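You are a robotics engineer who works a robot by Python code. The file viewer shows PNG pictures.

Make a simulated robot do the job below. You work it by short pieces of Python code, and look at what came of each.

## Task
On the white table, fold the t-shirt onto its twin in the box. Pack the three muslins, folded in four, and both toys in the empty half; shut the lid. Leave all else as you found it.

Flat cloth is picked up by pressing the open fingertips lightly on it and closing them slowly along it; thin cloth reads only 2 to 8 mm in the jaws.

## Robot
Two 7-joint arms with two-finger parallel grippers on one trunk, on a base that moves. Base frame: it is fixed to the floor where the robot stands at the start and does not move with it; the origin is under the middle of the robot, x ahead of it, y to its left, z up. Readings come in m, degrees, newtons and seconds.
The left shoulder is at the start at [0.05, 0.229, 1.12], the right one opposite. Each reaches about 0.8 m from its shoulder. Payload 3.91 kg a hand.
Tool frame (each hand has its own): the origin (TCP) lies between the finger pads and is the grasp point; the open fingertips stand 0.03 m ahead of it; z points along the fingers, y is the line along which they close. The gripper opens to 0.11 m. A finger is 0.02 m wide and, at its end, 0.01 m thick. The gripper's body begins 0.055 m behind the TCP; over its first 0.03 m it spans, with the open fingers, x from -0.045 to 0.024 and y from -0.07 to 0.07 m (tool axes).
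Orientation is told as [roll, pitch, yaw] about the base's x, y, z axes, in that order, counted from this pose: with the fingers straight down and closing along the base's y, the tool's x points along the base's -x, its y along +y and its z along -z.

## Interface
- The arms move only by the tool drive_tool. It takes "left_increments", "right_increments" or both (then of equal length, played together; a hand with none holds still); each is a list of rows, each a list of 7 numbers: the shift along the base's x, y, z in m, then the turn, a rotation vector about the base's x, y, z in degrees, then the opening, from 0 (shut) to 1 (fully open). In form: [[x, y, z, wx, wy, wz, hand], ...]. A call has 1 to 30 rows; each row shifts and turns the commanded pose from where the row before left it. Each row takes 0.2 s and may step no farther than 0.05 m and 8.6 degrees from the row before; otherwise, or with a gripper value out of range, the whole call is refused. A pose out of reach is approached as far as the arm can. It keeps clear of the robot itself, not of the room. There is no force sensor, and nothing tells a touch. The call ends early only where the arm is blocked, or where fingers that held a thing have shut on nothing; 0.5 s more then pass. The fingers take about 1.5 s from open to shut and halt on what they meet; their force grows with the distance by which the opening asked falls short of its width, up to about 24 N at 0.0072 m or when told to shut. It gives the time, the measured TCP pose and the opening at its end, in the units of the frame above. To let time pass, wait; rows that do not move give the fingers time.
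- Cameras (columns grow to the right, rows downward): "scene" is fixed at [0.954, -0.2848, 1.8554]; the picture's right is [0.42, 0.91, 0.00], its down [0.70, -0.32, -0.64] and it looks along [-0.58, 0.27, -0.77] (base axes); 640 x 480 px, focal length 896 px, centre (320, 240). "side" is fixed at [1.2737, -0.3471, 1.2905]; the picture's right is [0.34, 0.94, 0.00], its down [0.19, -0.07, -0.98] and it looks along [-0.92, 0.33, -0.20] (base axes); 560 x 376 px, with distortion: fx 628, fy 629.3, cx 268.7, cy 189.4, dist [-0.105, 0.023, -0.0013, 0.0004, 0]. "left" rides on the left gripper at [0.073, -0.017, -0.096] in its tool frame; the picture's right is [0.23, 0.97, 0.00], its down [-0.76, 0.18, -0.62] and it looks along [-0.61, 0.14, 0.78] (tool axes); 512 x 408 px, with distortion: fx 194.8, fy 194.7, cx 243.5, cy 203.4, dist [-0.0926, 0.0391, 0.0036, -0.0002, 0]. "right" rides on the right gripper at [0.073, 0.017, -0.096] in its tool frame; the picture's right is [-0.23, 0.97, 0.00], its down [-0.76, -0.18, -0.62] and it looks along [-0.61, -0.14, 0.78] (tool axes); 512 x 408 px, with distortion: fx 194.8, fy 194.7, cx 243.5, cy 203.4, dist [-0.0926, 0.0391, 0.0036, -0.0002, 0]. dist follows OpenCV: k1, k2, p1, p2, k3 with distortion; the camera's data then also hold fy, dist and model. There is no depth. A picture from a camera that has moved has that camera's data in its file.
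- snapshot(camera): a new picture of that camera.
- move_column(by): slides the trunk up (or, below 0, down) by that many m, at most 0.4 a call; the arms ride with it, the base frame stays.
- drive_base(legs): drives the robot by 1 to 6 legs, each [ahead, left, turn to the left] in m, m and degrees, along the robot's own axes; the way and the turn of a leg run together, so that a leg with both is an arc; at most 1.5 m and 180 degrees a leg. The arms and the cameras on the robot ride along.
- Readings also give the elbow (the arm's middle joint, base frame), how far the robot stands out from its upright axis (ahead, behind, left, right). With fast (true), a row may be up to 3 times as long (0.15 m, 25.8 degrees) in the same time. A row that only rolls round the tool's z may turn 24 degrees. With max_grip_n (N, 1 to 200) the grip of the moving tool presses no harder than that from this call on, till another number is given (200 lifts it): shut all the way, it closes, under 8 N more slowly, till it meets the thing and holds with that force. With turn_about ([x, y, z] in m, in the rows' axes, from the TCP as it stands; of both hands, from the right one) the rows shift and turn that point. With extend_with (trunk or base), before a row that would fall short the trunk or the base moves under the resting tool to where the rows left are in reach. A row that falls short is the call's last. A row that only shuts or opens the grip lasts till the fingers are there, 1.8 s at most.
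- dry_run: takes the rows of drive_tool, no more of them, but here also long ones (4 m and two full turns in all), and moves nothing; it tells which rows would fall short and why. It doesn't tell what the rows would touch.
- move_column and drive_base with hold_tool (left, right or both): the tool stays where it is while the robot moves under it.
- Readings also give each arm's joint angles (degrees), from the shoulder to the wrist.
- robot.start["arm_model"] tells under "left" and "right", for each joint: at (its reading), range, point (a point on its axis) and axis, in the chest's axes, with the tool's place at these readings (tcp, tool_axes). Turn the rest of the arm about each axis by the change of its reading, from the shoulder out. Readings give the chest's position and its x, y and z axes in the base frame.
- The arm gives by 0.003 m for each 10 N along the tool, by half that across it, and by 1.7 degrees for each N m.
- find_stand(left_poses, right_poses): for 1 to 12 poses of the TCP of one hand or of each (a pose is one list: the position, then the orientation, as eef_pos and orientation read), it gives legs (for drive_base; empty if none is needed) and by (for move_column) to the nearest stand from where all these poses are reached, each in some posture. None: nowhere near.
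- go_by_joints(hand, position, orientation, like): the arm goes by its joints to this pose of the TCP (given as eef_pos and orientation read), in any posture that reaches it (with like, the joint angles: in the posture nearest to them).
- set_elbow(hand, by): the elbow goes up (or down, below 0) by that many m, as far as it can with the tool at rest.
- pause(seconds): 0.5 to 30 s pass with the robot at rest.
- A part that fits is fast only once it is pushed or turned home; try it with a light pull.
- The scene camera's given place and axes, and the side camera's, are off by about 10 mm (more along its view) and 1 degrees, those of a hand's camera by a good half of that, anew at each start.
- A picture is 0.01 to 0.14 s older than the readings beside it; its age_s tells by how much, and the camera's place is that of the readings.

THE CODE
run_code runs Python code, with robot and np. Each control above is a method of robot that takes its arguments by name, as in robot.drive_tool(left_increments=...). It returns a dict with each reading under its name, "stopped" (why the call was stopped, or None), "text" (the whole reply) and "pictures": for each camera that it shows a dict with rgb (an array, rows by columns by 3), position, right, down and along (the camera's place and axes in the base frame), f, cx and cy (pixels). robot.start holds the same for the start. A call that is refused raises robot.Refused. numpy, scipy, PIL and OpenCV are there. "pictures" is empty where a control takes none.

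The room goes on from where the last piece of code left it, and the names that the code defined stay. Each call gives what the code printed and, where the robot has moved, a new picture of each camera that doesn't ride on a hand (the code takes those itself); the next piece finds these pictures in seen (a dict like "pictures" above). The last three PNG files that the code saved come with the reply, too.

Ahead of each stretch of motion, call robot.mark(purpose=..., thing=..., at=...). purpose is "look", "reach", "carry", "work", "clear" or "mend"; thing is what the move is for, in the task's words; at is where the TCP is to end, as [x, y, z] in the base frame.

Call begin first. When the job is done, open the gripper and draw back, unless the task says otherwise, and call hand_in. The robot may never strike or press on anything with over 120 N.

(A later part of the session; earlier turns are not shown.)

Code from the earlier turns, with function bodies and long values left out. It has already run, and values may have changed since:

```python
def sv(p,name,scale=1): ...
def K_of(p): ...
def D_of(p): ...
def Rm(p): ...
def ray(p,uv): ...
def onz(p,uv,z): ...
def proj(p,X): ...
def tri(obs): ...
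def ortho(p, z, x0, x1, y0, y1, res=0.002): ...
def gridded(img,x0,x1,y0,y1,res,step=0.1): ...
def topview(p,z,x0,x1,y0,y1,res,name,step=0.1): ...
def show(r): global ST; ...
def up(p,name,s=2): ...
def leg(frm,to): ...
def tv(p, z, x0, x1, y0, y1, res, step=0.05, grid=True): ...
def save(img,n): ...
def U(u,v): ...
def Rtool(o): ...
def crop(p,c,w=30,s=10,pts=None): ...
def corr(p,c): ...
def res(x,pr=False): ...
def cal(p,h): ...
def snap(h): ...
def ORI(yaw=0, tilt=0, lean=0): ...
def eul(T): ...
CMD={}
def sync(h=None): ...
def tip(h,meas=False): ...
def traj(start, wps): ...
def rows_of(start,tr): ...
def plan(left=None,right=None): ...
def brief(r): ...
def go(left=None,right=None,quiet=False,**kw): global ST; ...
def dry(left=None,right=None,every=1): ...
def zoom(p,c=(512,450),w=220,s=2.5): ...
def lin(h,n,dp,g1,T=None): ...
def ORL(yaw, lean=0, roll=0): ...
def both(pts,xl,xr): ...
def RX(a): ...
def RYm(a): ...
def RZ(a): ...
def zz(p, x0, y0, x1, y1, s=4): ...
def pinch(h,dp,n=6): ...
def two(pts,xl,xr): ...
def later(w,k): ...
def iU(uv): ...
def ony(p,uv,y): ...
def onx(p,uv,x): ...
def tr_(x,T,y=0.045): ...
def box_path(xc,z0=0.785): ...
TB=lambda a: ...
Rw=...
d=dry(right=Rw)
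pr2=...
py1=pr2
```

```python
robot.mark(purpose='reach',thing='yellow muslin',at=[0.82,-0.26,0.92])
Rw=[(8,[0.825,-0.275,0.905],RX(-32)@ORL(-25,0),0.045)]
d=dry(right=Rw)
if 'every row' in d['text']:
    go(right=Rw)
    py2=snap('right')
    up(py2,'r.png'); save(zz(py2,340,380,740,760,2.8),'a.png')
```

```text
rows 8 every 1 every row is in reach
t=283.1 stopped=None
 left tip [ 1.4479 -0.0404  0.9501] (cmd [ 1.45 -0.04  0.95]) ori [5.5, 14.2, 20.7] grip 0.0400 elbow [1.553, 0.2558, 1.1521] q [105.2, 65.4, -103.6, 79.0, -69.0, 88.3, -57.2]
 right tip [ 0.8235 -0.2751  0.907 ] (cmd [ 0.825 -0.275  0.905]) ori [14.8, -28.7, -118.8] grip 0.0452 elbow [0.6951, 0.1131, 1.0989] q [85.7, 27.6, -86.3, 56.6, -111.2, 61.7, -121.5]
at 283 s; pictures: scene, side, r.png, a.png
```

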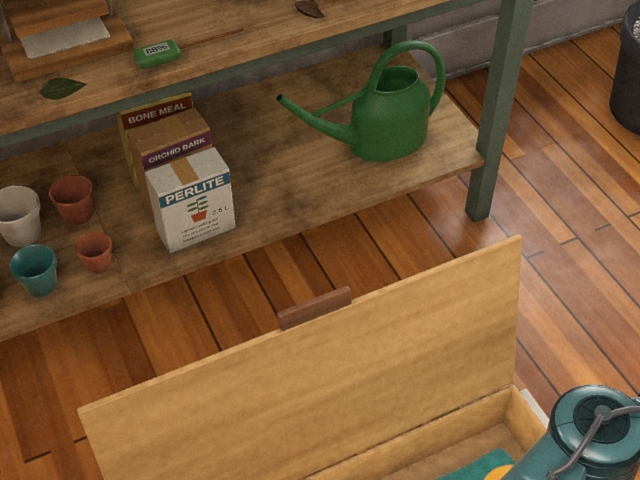

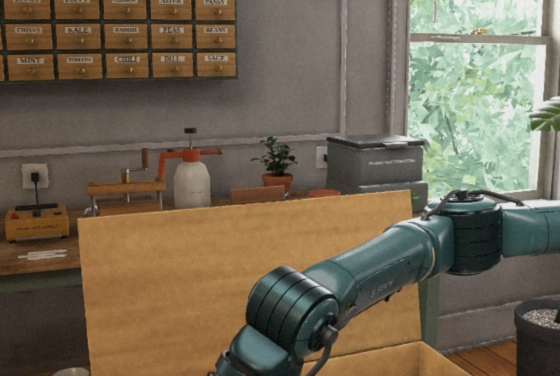

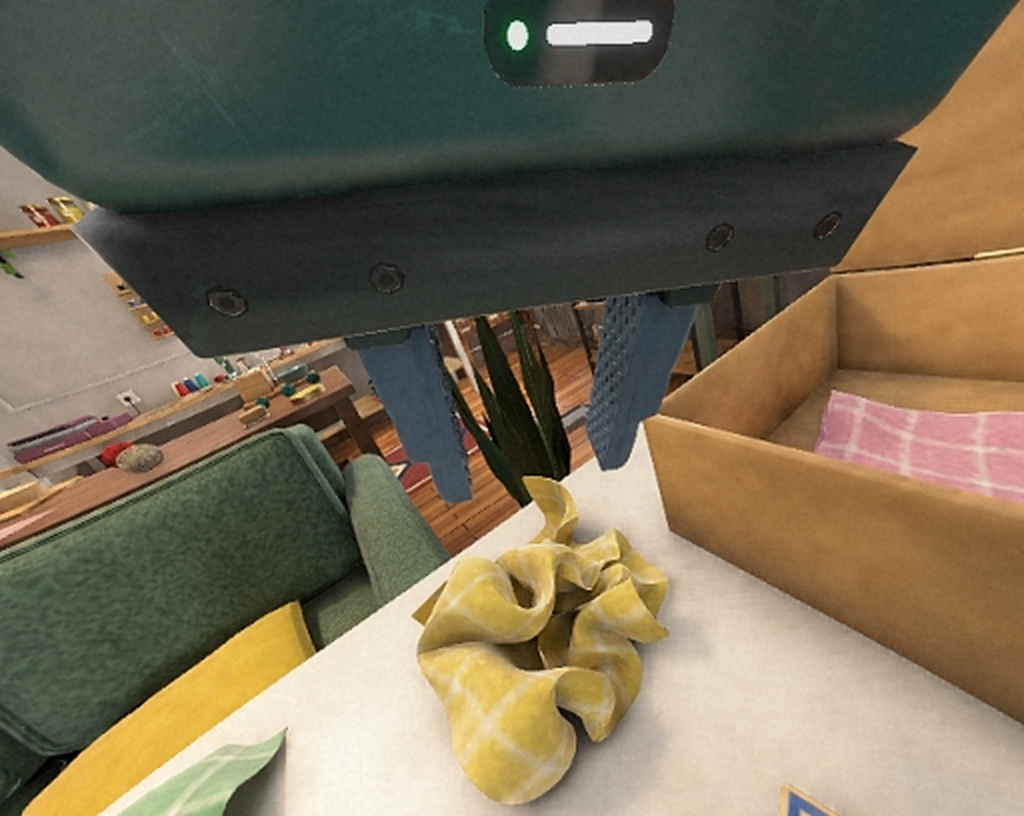

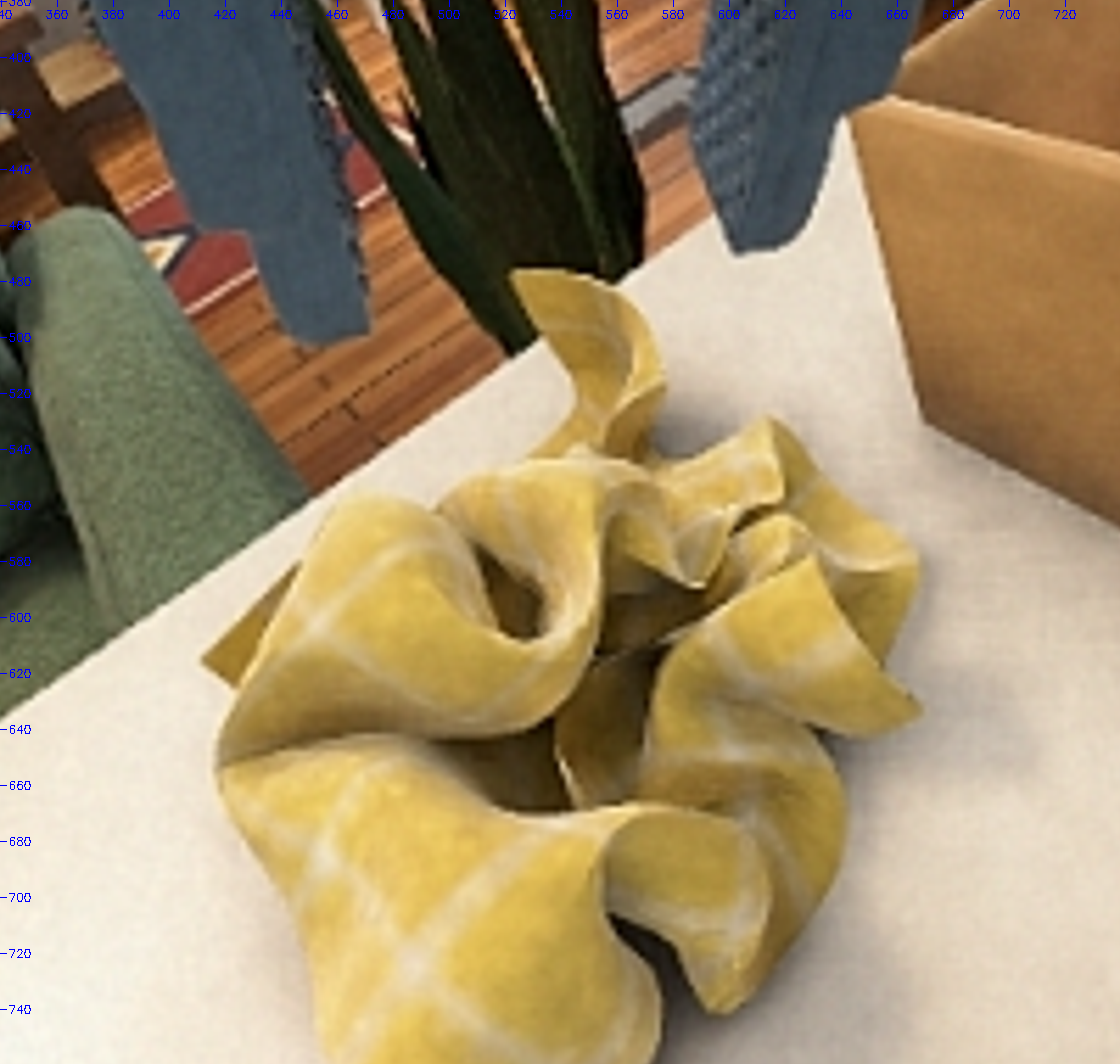

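```python
for nm,a,b in [('far tip',(356,723),(523,477)),('far bend',(400,688),(556,480)),('far edge',(428,700),(577,515)),('far inner',(402,714),(545,520)),('nearA',(508,721),(630,579)),('nearB',(559,725),(668,633)),('stripe end',(534,732),(644,606)),('cross',(515,768),(610,622)),('r1',(463,669),(614,529)),('r2',(522,674),(667,580))]:
    P,e=tri([(py1,U(*a)),(py2,U(*b))]); print(nm,P.round(4),e)
save(zz(py2,560,540,700,680,7),'a.png')
save(zz(py1,470,690,600,816,7),'b.png')
```

```text
far tip [ 0.7958 -0.3763  0.8352] [1.2, 0.9]
far bend [ 0.7806 -0.3537  0.8296] [2.7, 2.3]
far edge [ 0.7858 -0.3386  0.8132] [0.9, 0.9]
far inner [ 0.7926 -0.3784  0.7912] [0.9, 0.8]
nearA [ 0.7991 -0.2792  0.8129] [0.9, 1.0]
nearB [ 0.8031 -0.2543  0.7974] [0.3, 0.4]
stripe end [ 0.8051 -0.2642  0.8111] [0.4, 0.5]
cross [ 0.8204 -0.2765  0.8063] [2.8, 3.4]
r1 [ 0.7683 -0.3281  0.7916] [0.1, 0.1]
r2 [ 0.7739 -0.283   0.7841] [1.2, 1.5]
at 283 s; pictures: a.png, b.png
```

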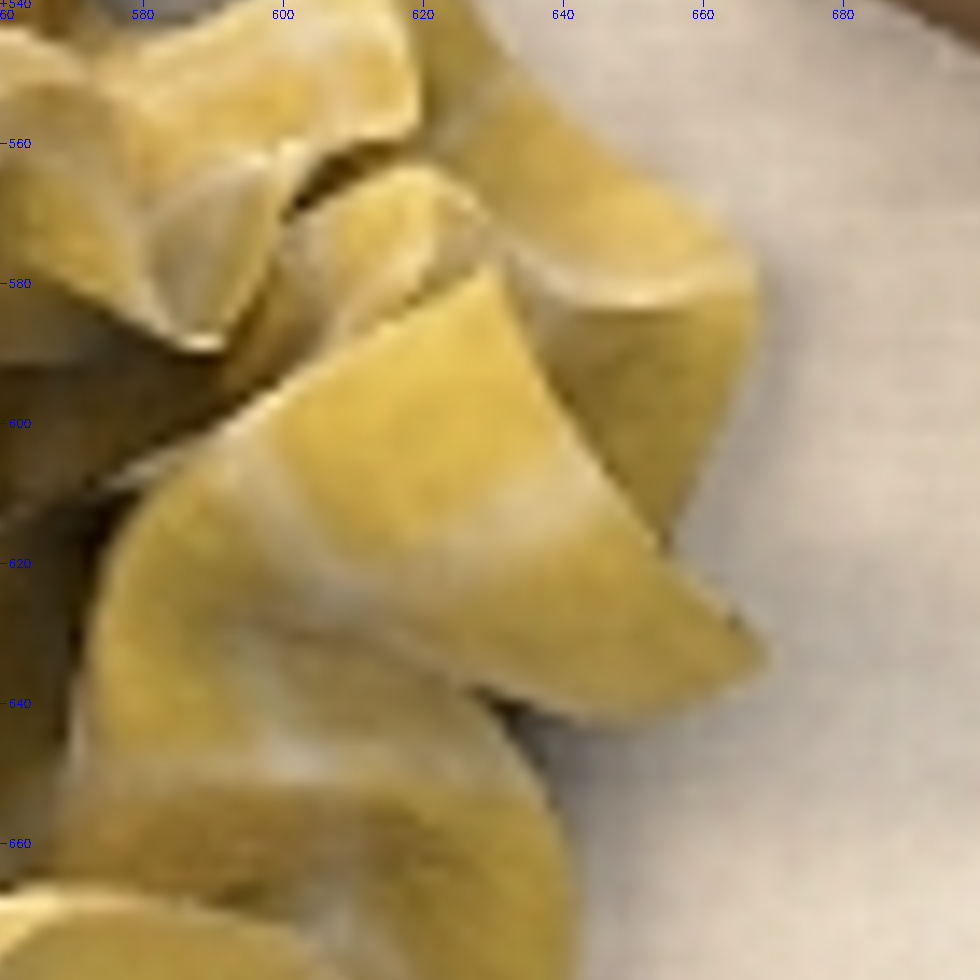

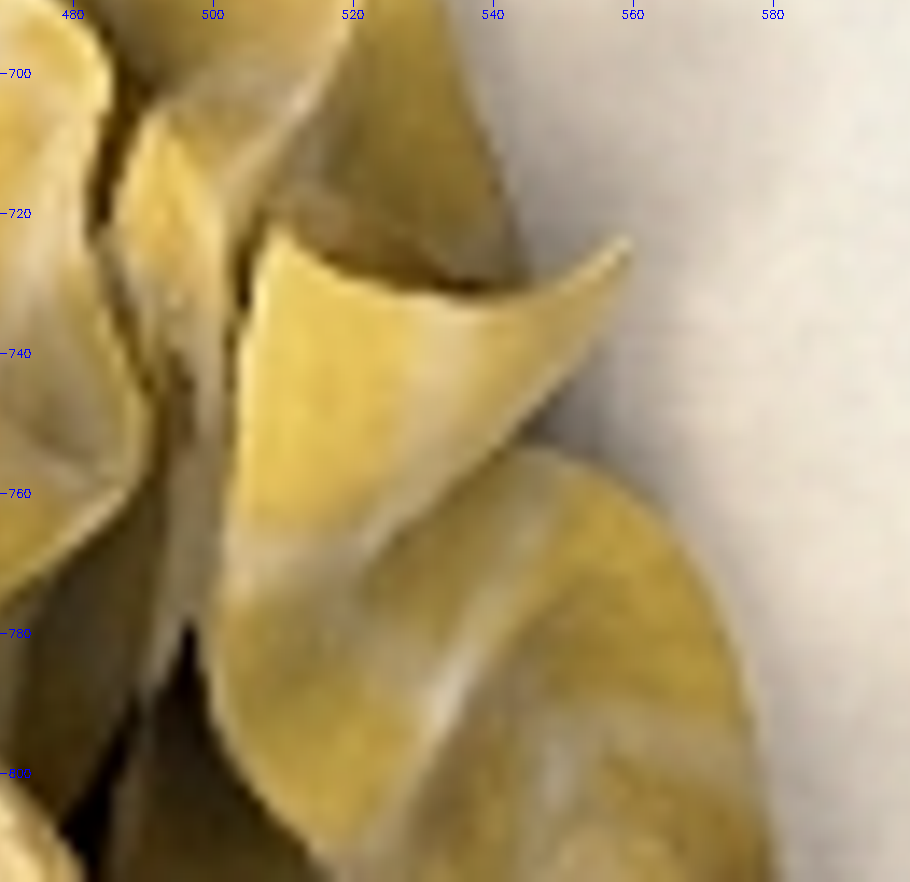

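```python
def epi(pa,a,pb,zs=(0.785,0.795,0.805,0.815,0.825)):
    return [iU(proj(pb,onz(pa,U(*a),z)))[0].round() for z in zs]
for nm,a,b in [('edge2 stripe',(502,768),(593,601)),('ridge',(492,706),(619,564)),('ridge2',(486,722),(601,571)),('ridge3',(502,722),(621,576)),('hi',(487,700),(619,558)),('hi2',(489,756),(589,589))]:
    P,e=tri([(py1,U(*a)),(py2,U(*b))]); print(nm,P.round(4),e)
save(tv(py1,0.805,0.74,0.86,-0.40,-0.22,0.0002,0.02),'a.png')
save(tv(py2,0.805,0.74,0.94,-0.40,-0.22,0.0002,0.02),'b.png')
```

```text
edge2 stripe [ 0.8202 -0.2837  0.8131] [0.6, 0.7]
ridge [ 0.7914 -0.2971  0.8027] [0.2, 0.2]
ridge2 [ 0.7997 -0.304   0.7991] [0.1, 0.1]
ridge3 [ 0.7996 -0.2853  0.8104] [0.4, 0.5]
hi [ 0.7879 -0.3012  0.8017] [0.4, 0.4]
hi2 [ 0.8153 -0.295   0.8078] [0.9, 1.0]
at 283 s; pictures: a.png, b.png
```

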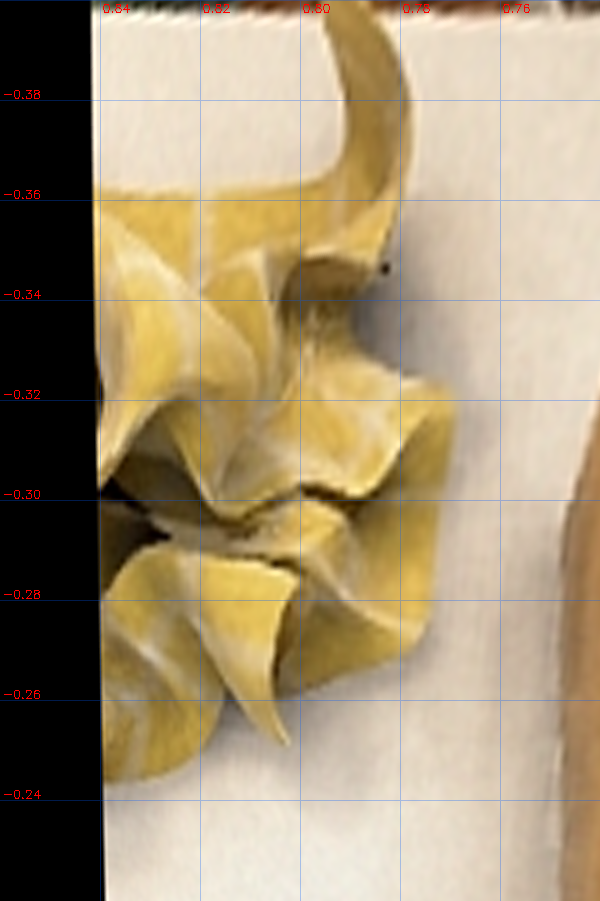

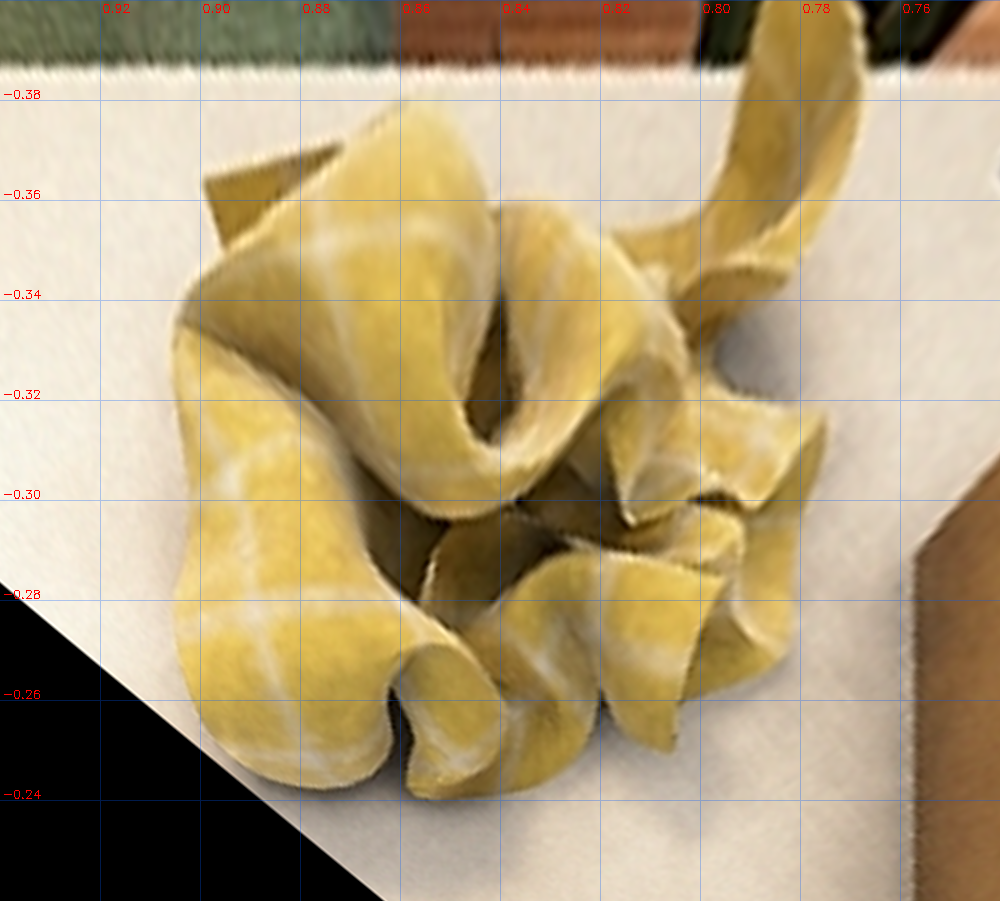

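```python
robot.mark(purpose='reach',thing='yellow muslin',at=[0.808,-0.262,0.826])
T=ORL(8,23,6)
Rw=[(5,[0.808,-0.268,0.835],T,0.042),(9,[0.808,-0.273,0.799],T,0.042)]
d=dry(right=Rw)
if 'every row' in d['text']:
    go(right=Rw)
    py3=snap('right')
    save(zz(py3,380,340,700,640,3.3),'a.png')
```

```text
rows 9 every 1 every row is in reach
t=285.4 stopped=None
 left tip [ 1.4479 -0.0403  0.9501] (cmd [ 1.45 -0.04  0.95]) ori [5.5, 14.2, 20.7] grip 0.0400 elbow [1.553, 0.2558, 1.1521] q [105.2, 65.4, -103.6, 79.0, -69.0, 88.3, -57.2]
 right tip [ 0.8064 -0.273   0.801 ] (cmd [ 0.808 -0.273  0.799]) ori [-6.6, -23.0, -79.2] grip 0.0424 elbow [0.744, 0.102, 1.0591] q [78.6, 18.1, -89.7, 35.6, -104.8, 57.7, -167.4]
at 285 s; pictures: scene, side, a.png
```

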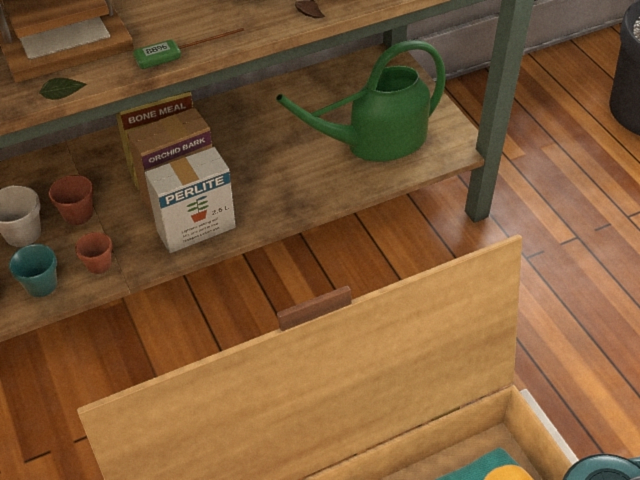

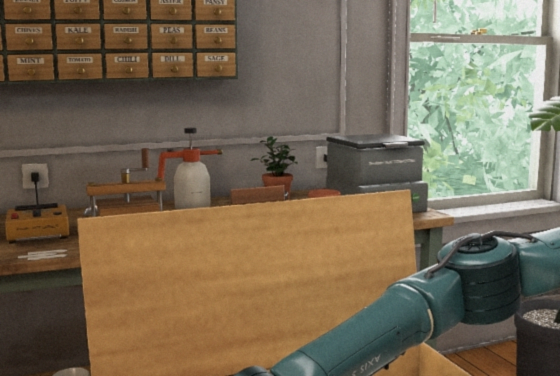

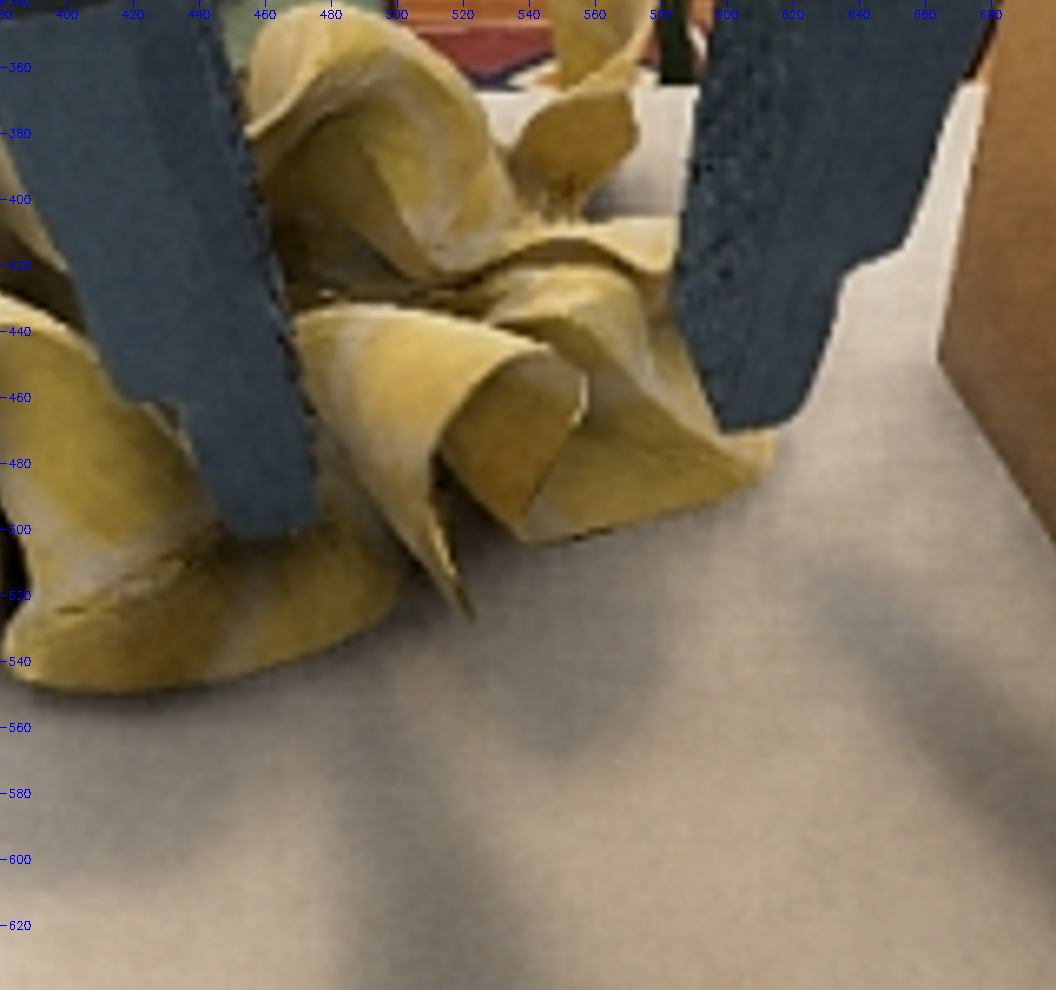

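```python
ims=[snap('right') for _ in range(6)]
pa=dict(ims[0]); pa['rgb']=np.mean([i['rgb'].astype(float) for i in ims],axis=0).astype(np.uint8)
save(zz(pa,460,410,620,540,7),'a.png')
for nm,a,b,c in [('A',(508,721),(630,579),(546,444)),('B',(559,725),(668,633),(523,528)),('stripe',(534,732),(644,606),(512,470))]:
    print(nm,tri([(py1,U(*a)),(py2,U(*b)),(py3,U(*c))]))
```

```text
A (array([ 0.7982033 , -0.28499402,  0.80162463]), [1.9, 3.5, 3.9])
B (array([ 0.80467127, -0.2570884 ,  0.78732706]), [1.8, 5.5, 10.0])
stripe (array([ 0.80747154, -0.26627465,  0.80431794]), [2.4, 5.0, 10.2])
at 285 s; pictures: a.png
```

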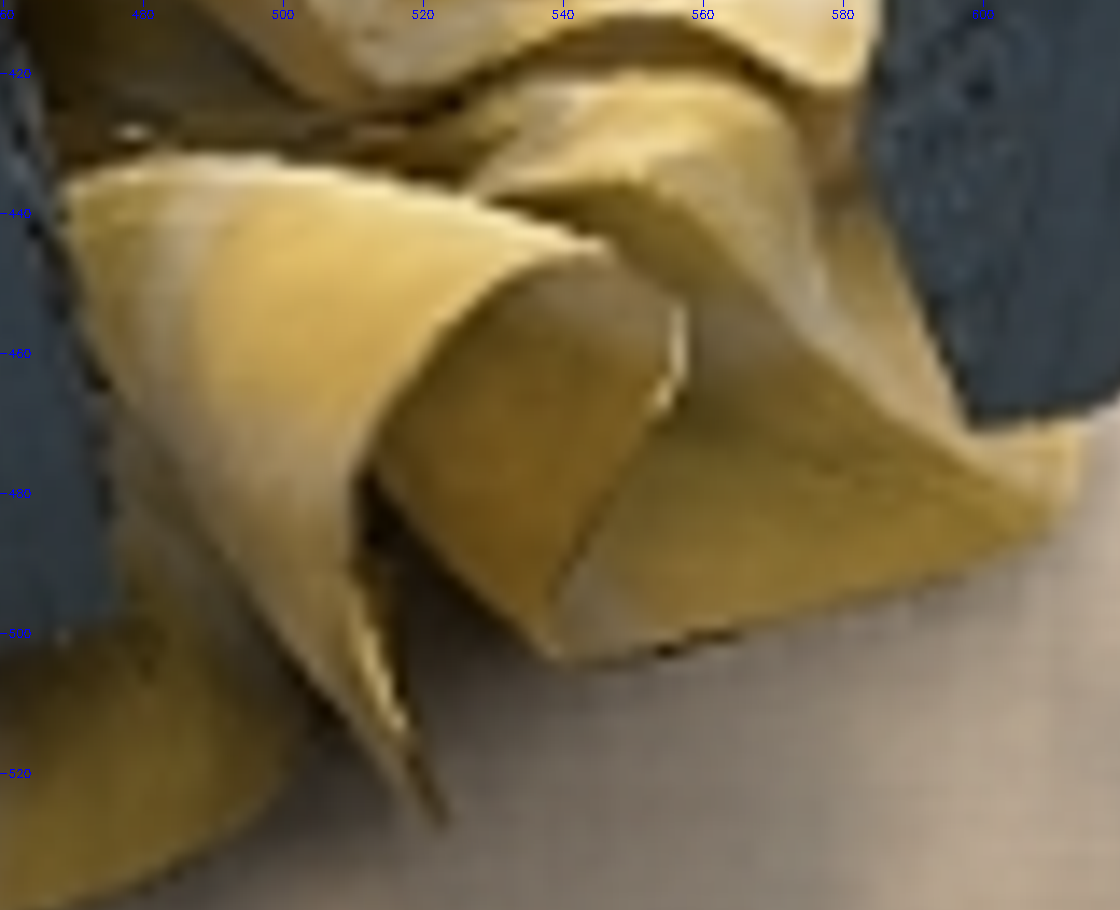

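```python
Rw=lin('right',5,[0.005,0.006,-0.002],0)+[(6,tip('right')+[0.005,0.006,-0.0015],None,0)]
go(right=Rw)
py3=snap('right')
save(zz(py3,380,340,700,640,3.3),'a.png')
```

```text
t=286.8 stopped=None
 left tip [ 1.4479 -0.0404  0.9501] (cmd [ 1.45 -0.04  0.95]) ori [5.5, 14.2, 20.7] grip 0.0400 elbow [1.553, 0.2558, 1.1521] q [105.2, 65.4, -103.6, 79.0, -69.0, 88.3, -57.2]
 right tip [ 0.8109 -0.2672  0.7991] (cmd [ 0.813  -0.267   0.7975]) ori [-6.7, -23.1, -79.2] grip 0.0020 elbow [0.7349, 0.1041, 1.0591] q [78.5, 19.7, -90.4, 39.7, -106.0, 57.8, -164.3]
at 287 s; pictures: scene, side, a.png
```

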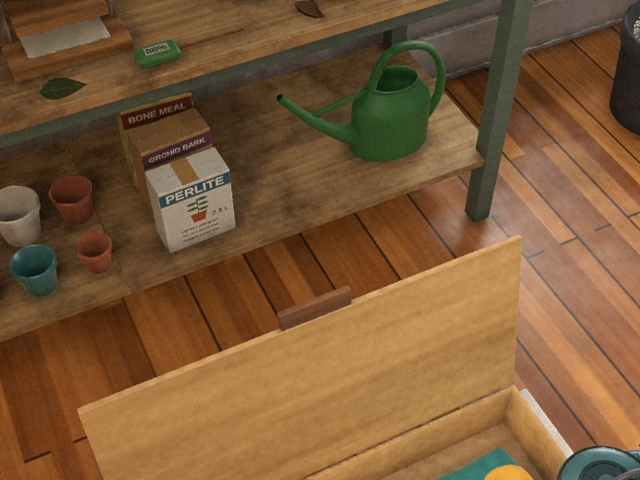

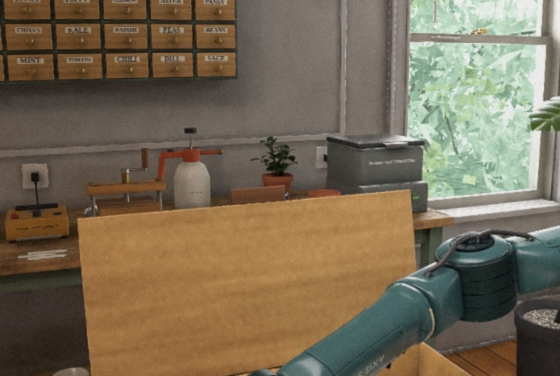

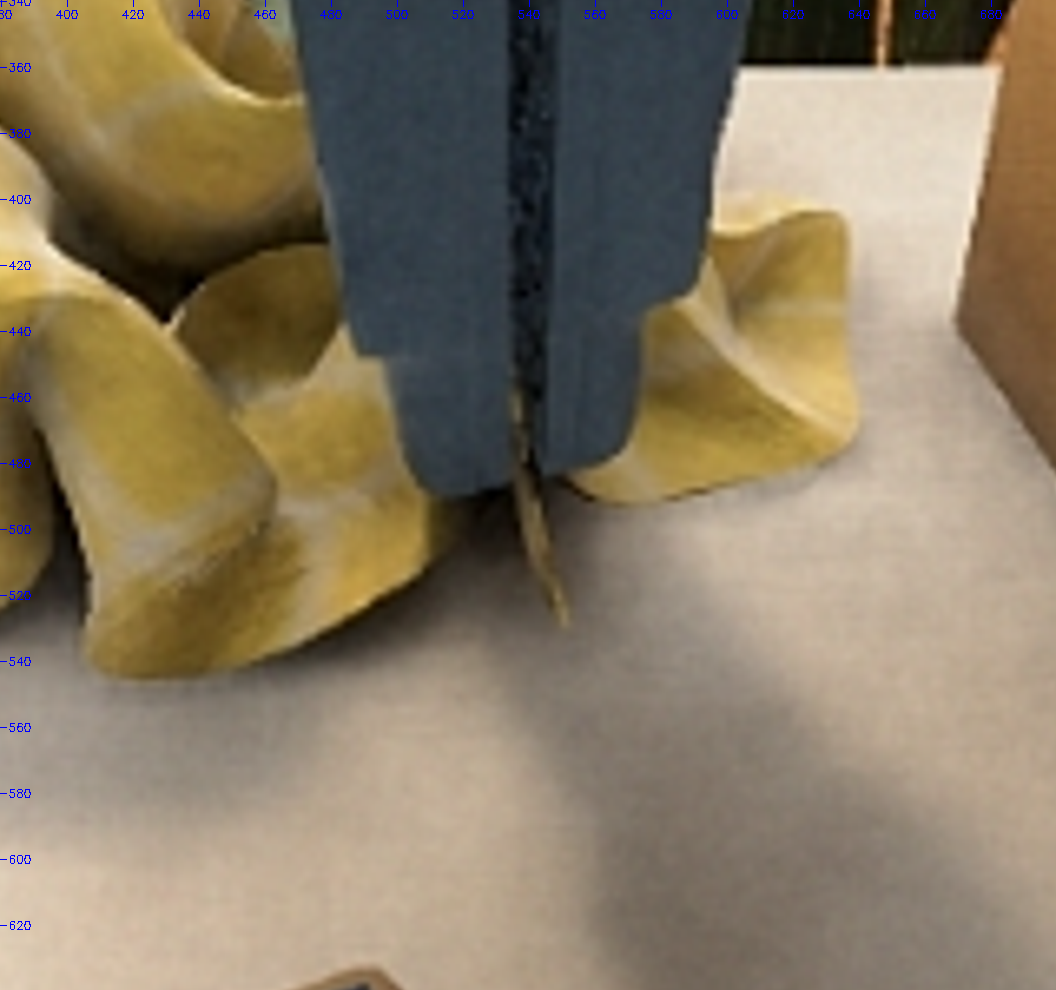

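```python
def yl(T):
    z=T[:,2]; x=T[:,0]
    return np.round(-z,2),np.round(x,2)
for k in ['pts','P1','P2','pts2','XL','XR']:
    if k in globals():
        v=globals()[k]
        if isinstance(v,list) and len(v) and isinstance(v[0],tuple) and len(v[0])==6:
            print(k)
            for t,y,z,TL,TR,g in v: print(t,y,z,None if TL is None else yl(TL),None if TR is None else yl(TR),g)
        else: print(k,v)
print(robot.start['arm_model']['right']['range'])
Rw=[(5,[0.83,-0.255,0.92],ORL(8,26,0),0),(11,[0.90,-0.20,1.13],ORL(15,32,-5),0),(15,[0.99,-0.11,1.22],RX(-25)@ORL(40,10),0),(20,[1.08,-0.04,1.21],RX(-25)@ORL(72,10),0)]
L=[(8,None,None,None),(20,[1.30,-0.03,1.02],ORL(90,-55),0.035)]
d=dry(left=L,right=Rw)
```

```text
pts [array([0.84999393, 0.14056378, 1.11328057]), array([0.85999332, 0.14045937, 1.11331547]), array([0.85020335, 0.16056192, 1.11310604]), array([0.86020275, 0.16045751, 1.11314094])]
XL 1.383
XR 1.156
[[-66.0, 170.0], [-23.0, 147.0], [-147.0, 147.0], [2.0, 144.0], [-164.0, 164.0], [-115.0, 115.0], [-172.0, 172.0]]
rows 20 every 1 right hand would fall short: row 18, 19, 20 (row 18: joint 7 at its end (1 is at the shoulder); short by 0.011 m and 3.0 degrees; another posture of the arm reaches the last pose; with extend_with the robot looks for a place from which the rows are in reach)
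at 287 s; pictures: scene, side
```

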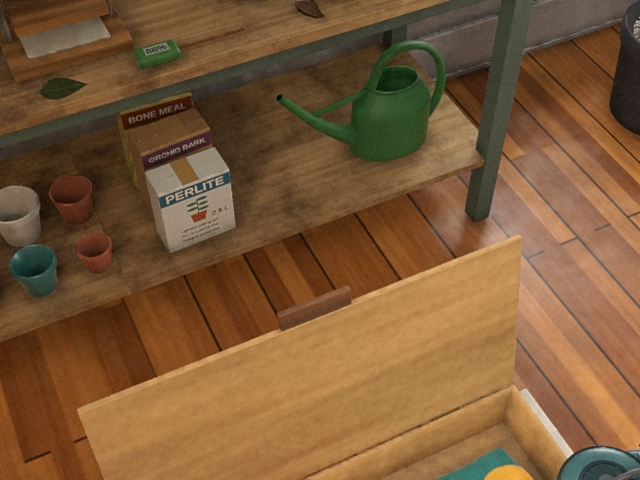

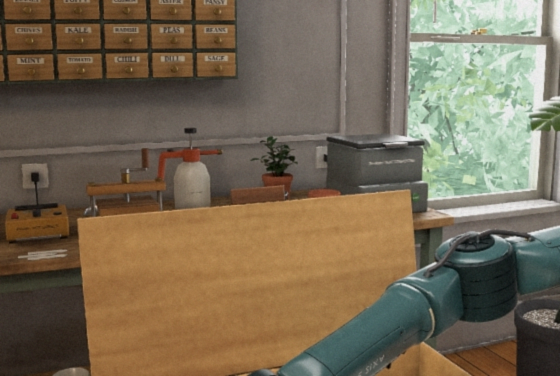

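```python
robot.mark(purpose='carry',thing='yellow muslin',at=[1.05,-0.05,1.24])
Rw=[(5,[0.83,-0.255,0.92],ORL(8,26,0),0),(11,[0.89,-0.21,1.13],ORL(15,32,-5),0),(15,[0.96,-0.13,1.225],ORL(22,35,0),0),(20,[1.04,-0.06,1.215],ORL(40,35,8),0)]
L=[(6,[1.43,-0.03,0.96],RYm(25)@ORL(112,0),0.04),(20,[1.20,0.02,1.02],ORL(118,-88),0.035)]
d=dry(left=L,right=Rw)
if 'every row' in d['text']:
    go(left=L,right=Rw)
    robot.pause(seconds=0.5)
    pa=snap('left'); pb=snap('right')
    up(pa,'l.png'); up(pb,'r.png')
```

```text
rows 20 every 1 every row is in reach
t=291.5 stopped=None
 left tip [1.1988 0.0199 1.0201] (cmd [1.2  0.02 1.02]) ori [-2.3, 88.0, 25.4] grip 0.0340 elbow [1.5838, 0.3419, 1.103] q [73.6, 82.8, -92.2, 126.1, 19.6, 20.8, -124.9]
 right tip [ 1.038  -0.0607  1.2167] (cmd [ 1.04  -0.06   1.215]) ori [-9.7, -34.7, -44.4] grip 0.0020 elbow [0.723, 0.1349, 1.254] q [116.0, 22.0, -72.5, 87.7, -89.6, 90.0, -152.7]
at 293 s; pictures: scene, side, l.png, r.png
```

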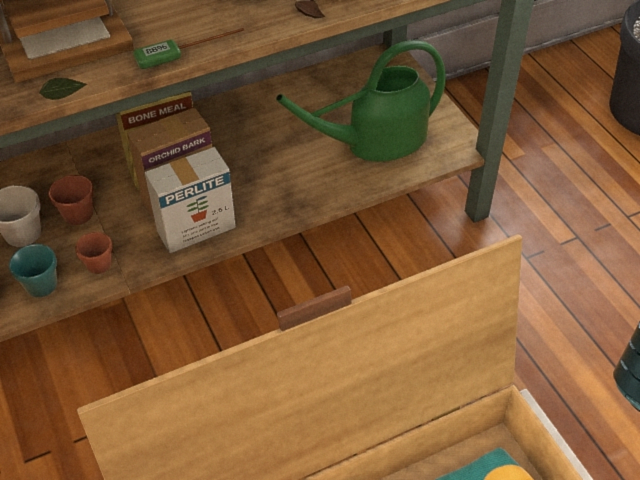

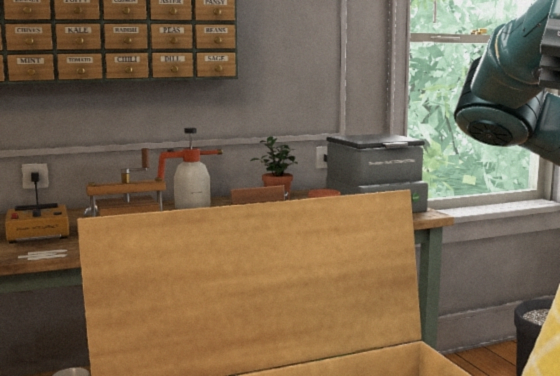

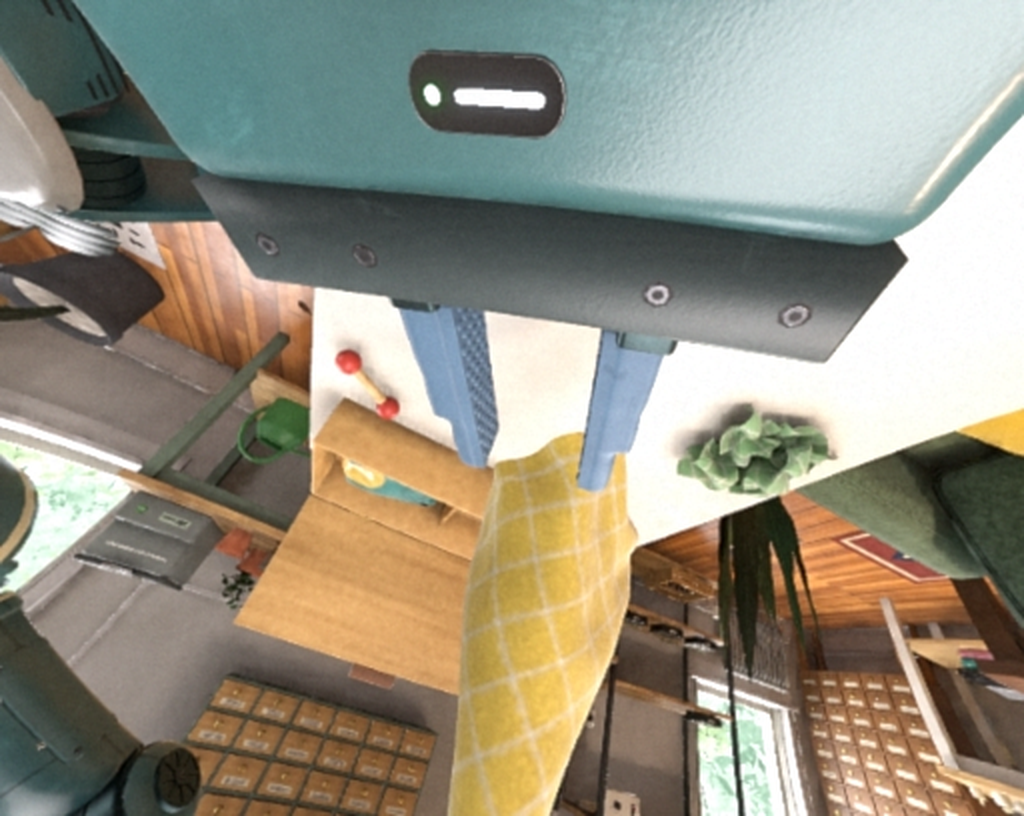

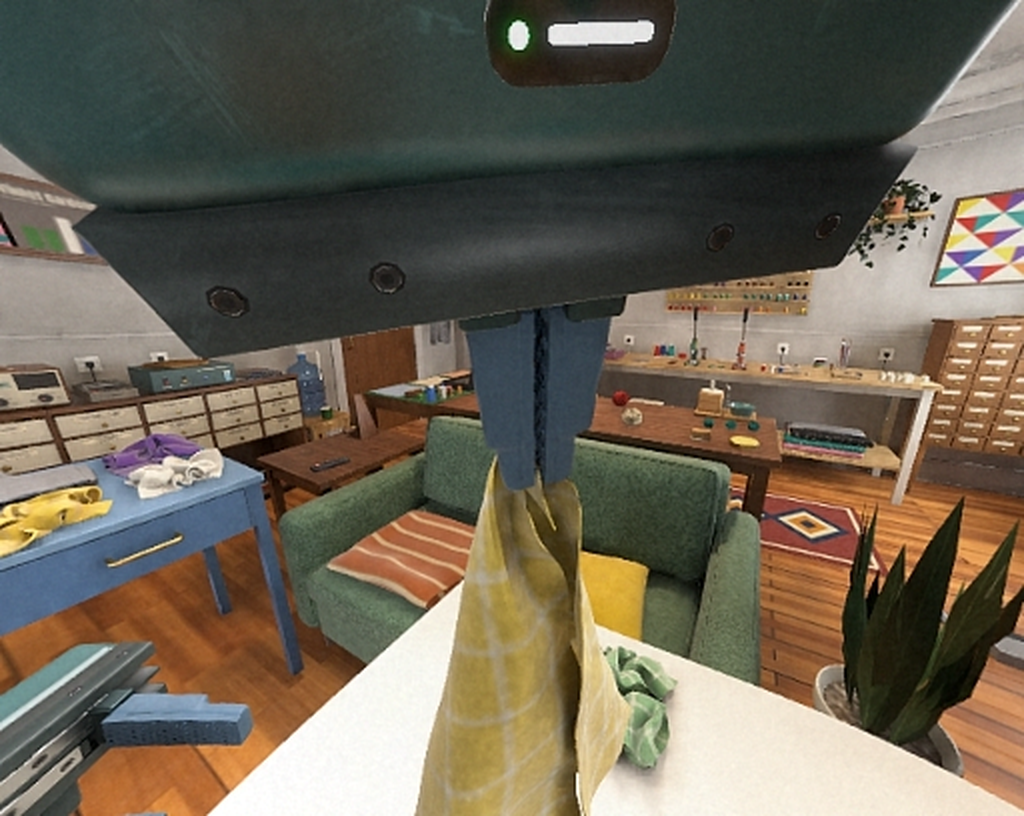

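```python
save(zz(pb,400,440,680,816,3),'a.png')
save(zz(pa,420,400,700,816,2.6)[::-1,::-1],'b.png')
```

```text
at 293 s; pictures: a.png, b.png
```

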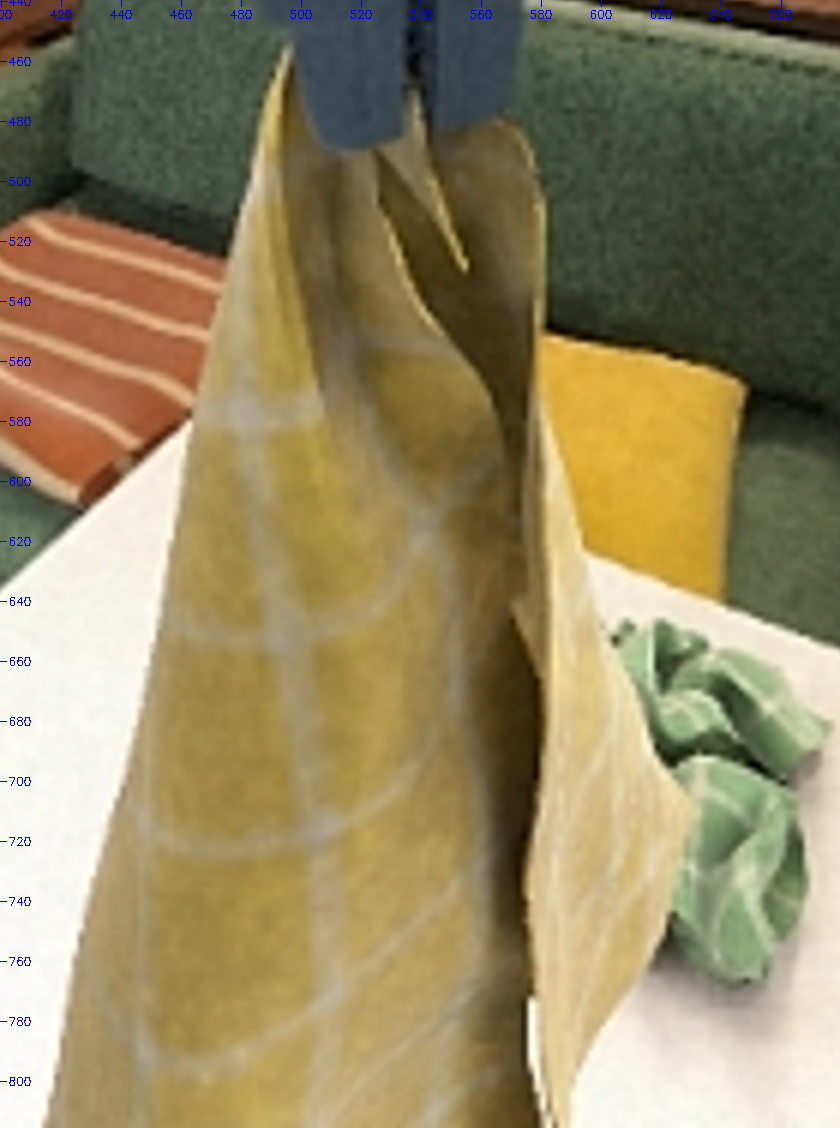

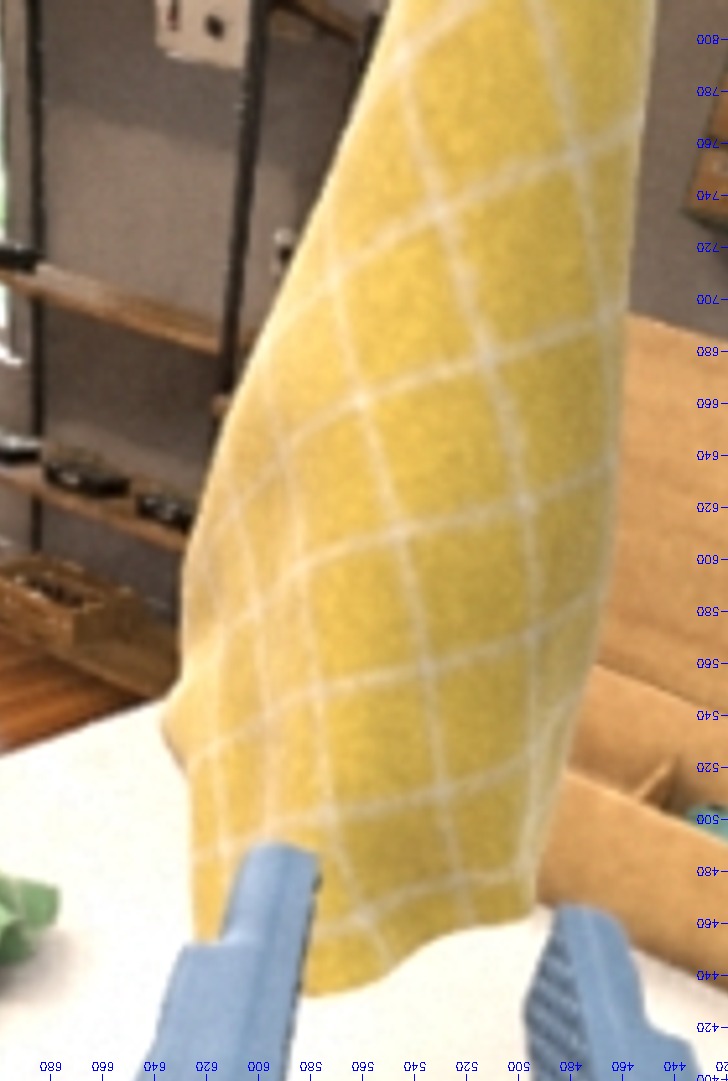

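```python
def seq(yl,yr,XL=1.385,XR=1.16,rl=0):
    P=[(0.15,1.06,0,0),(0.15,1.037,0,0),(0.095,0.99,0,0),(0.0,0.905,-5,0),(-0.12,0.82,-12,10),(-0.07,0.87,-12,5),(0.0,0.89,-15,0),(0.06,0.85,-22,0),(0.105,0.80,-27,0)]
    L=[[XL,y,z] for y,z,a,b in P]; 
    return [([XL,y,z],RX(a)@ORL(yl,0)) for y,z,a,b in P],[([XR,y,z],RX(a)@RYm(-b)@ORL(yr,0)) for y,z,a,b in P]
def drylong(L,R):
    def rows(h,W):
        tr=[(np.array(p)-0.03*T[:,2],T,0.0) for p,T in W]; return rows_of(CMD[h],tr)
    r=robot.dry_run(left_increments=rows('left',L),right_increments=rows('right',R)); print(r['text']); return r
# option 2: right goes on to -255
for yr in (-240,-255,-265):
    Ls,Rs=seq(90,yr)
    L=[([1.2,0.02,1.0],ORL(118,-88)),([1.12,-0.03,0.97],ORL(110,-85)),([1.2,0.0,1.0],ORL(100,-50)),([1.3,0.08,1.04],ORL(95,-20))]+Ls
    R=[([1.06,-0.06,1.21],RX(-30)@ORL(-10,0)),([1.08,-0.06,1.21],RX(-30)@ORL(-50,0)),([1.09,0.0,1.17],RX(-20)@ORL(-130,0)),([1.11,0.08,1.11],RX(-10)@ORL(-200,0))]+Rs
    print('opt2',yr); drylong(L,R)
for yr in (70,80,90):
    Ls,Rs=seq(270,yr)
    L=[([1.2,0.05,1.0],ORL(90,-30)),([1.15,0.0,0.97],ORL(0,60)),([1.25,0.0,1.0],ORL(90,10)),([1.33,0.08,1.04],ORL(190,0))]+Ls
    R=[([1.1,-0.08,1.21],RX(-30)@ORL(30,0)),([1.15,-0.08,1.21],RX(-30)@ORL(20,0)),([1.14,0.0,1.17],RX(-20)@ORL(45,0)),([1.14,0.08,1.11],RX(-10)@ORL(65,0))]+Rs
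    print('opt1',yr); drylong(L,R)
```

```text
opt2 -240
every row is in reach
opt2 -255
every row is in reach
opt2 -265
right hand would fall short: row 12, 13 (row 12: the arm would meet the robot's body; short by 0.058 m and 6.0 degrees; another posture of the arm reaches the last pose; with extend_with the robot looks for a place from which the rows are in reach)
opt1 70
left hand would fall short: row 3 (row 3: the arm would meet the other arm; short by 0.021 m and 20.0 degrees; another posture of the arm reaches the last pose; with extend_with the robot looks for a place from which the rows are in reach)
right hand would fall short: row 9, 10 (row 9: joint 7 at its end (1 is at the shoulder); short by 0.119 m and 10.0 degrees; another posture of the arm reaches the last pose; with extend_with the robot looks for a place from which the rows are in reach)
opt1 80
left hand would fall short: row 3 (row 3: the arm would meet the other arm; short by 0.021 m and 20.0 degrees; another posture of the arm reaches the last pose; with extend_with the robot looks for a place from which the rows are in reach)
right hand would fall short: row 8, 9, 10, 11 (row 8: joint 7 at its end (1 is at the shoulder); short by 0.063 m and 3.0 degrees; another posture of the arm reaches the last pose; with extend_with the robot looks for a place from which the rows are in reach)
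opt1 90
left hand would fall short: row 3 (row 3: the arm would meet the other arm; short by 0.021 m and 20.0 degrees; another posture of the arm reaches the last pose; with extend_with the robot looks for a place from which the rows are in reach)
right hand would fall short: row 7, 8, 9, 10, 11, 12 (row 7: joint 7 at its end (1 is at the shoulder); short by 0.016 m and 0.0 degrees; another posture of the arm reaches the last pose; with extend_with the robot looks for a place from which the rows are in reach)
at 296 s; pictures: scene, side
```

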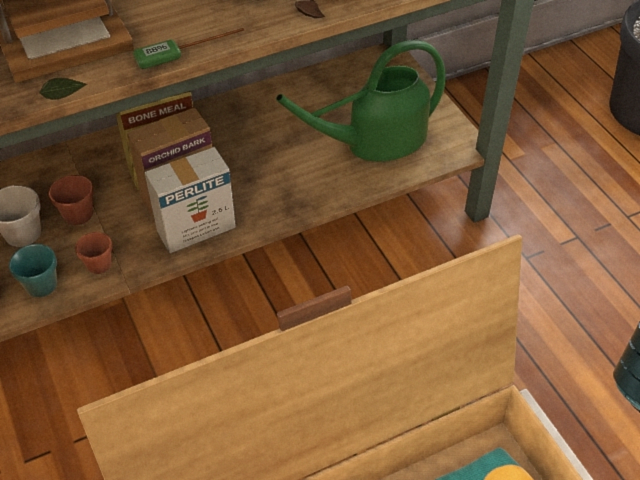

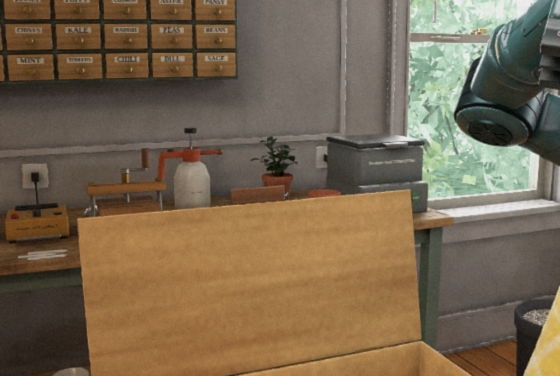

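```python
robot.mark(purpose='work',thing='yellow muslin',at=[1.05,-0.05,1.24])
Rw=[(7,[1.04,-0.06,1.215],RX(-30)@ORL(-10,0),0),(14,[1.04,-0.06,1.215],RX(-25)@ORL(-62,0),0)]
d=dry(right=Rw)
if 'every row' in d['text']:
    go(right=Rw)
    robot.pause(seconds=0.6)
    pa=snap('left'); pb=snap('right')
    up(pb,'r.png'); save(zz(pa,380,360,760,816,2.4),'a.png')
```

```text
rows 14 every 1 every row is in reach
t=298.9 stopped=None
 left tip [1.1988 0.0198 1.0203] (cmd [1.2  0.02 1.02]) ori [-2.8, 88.0, 24.9] grip 0.0340 elbow [1.5842, 0.3429, 1.102] q [73.7, 82.8, -92.2, 126.1, 19.5, 20.8, -124.6]
 right tip [ 1.0382 -0.06    1.2168] (cmd [ 1.04  -0.06   1.215]) ori [22.3, -11.4, -154.3] grip 0.0020 elbow [0.786, 0.144, 1.297] q [124.6, 10.2, -82.8, 71.7, -83.7, 101.4, -55.1]
at 300 s; pictures: scene, side, r.png, a.png
```

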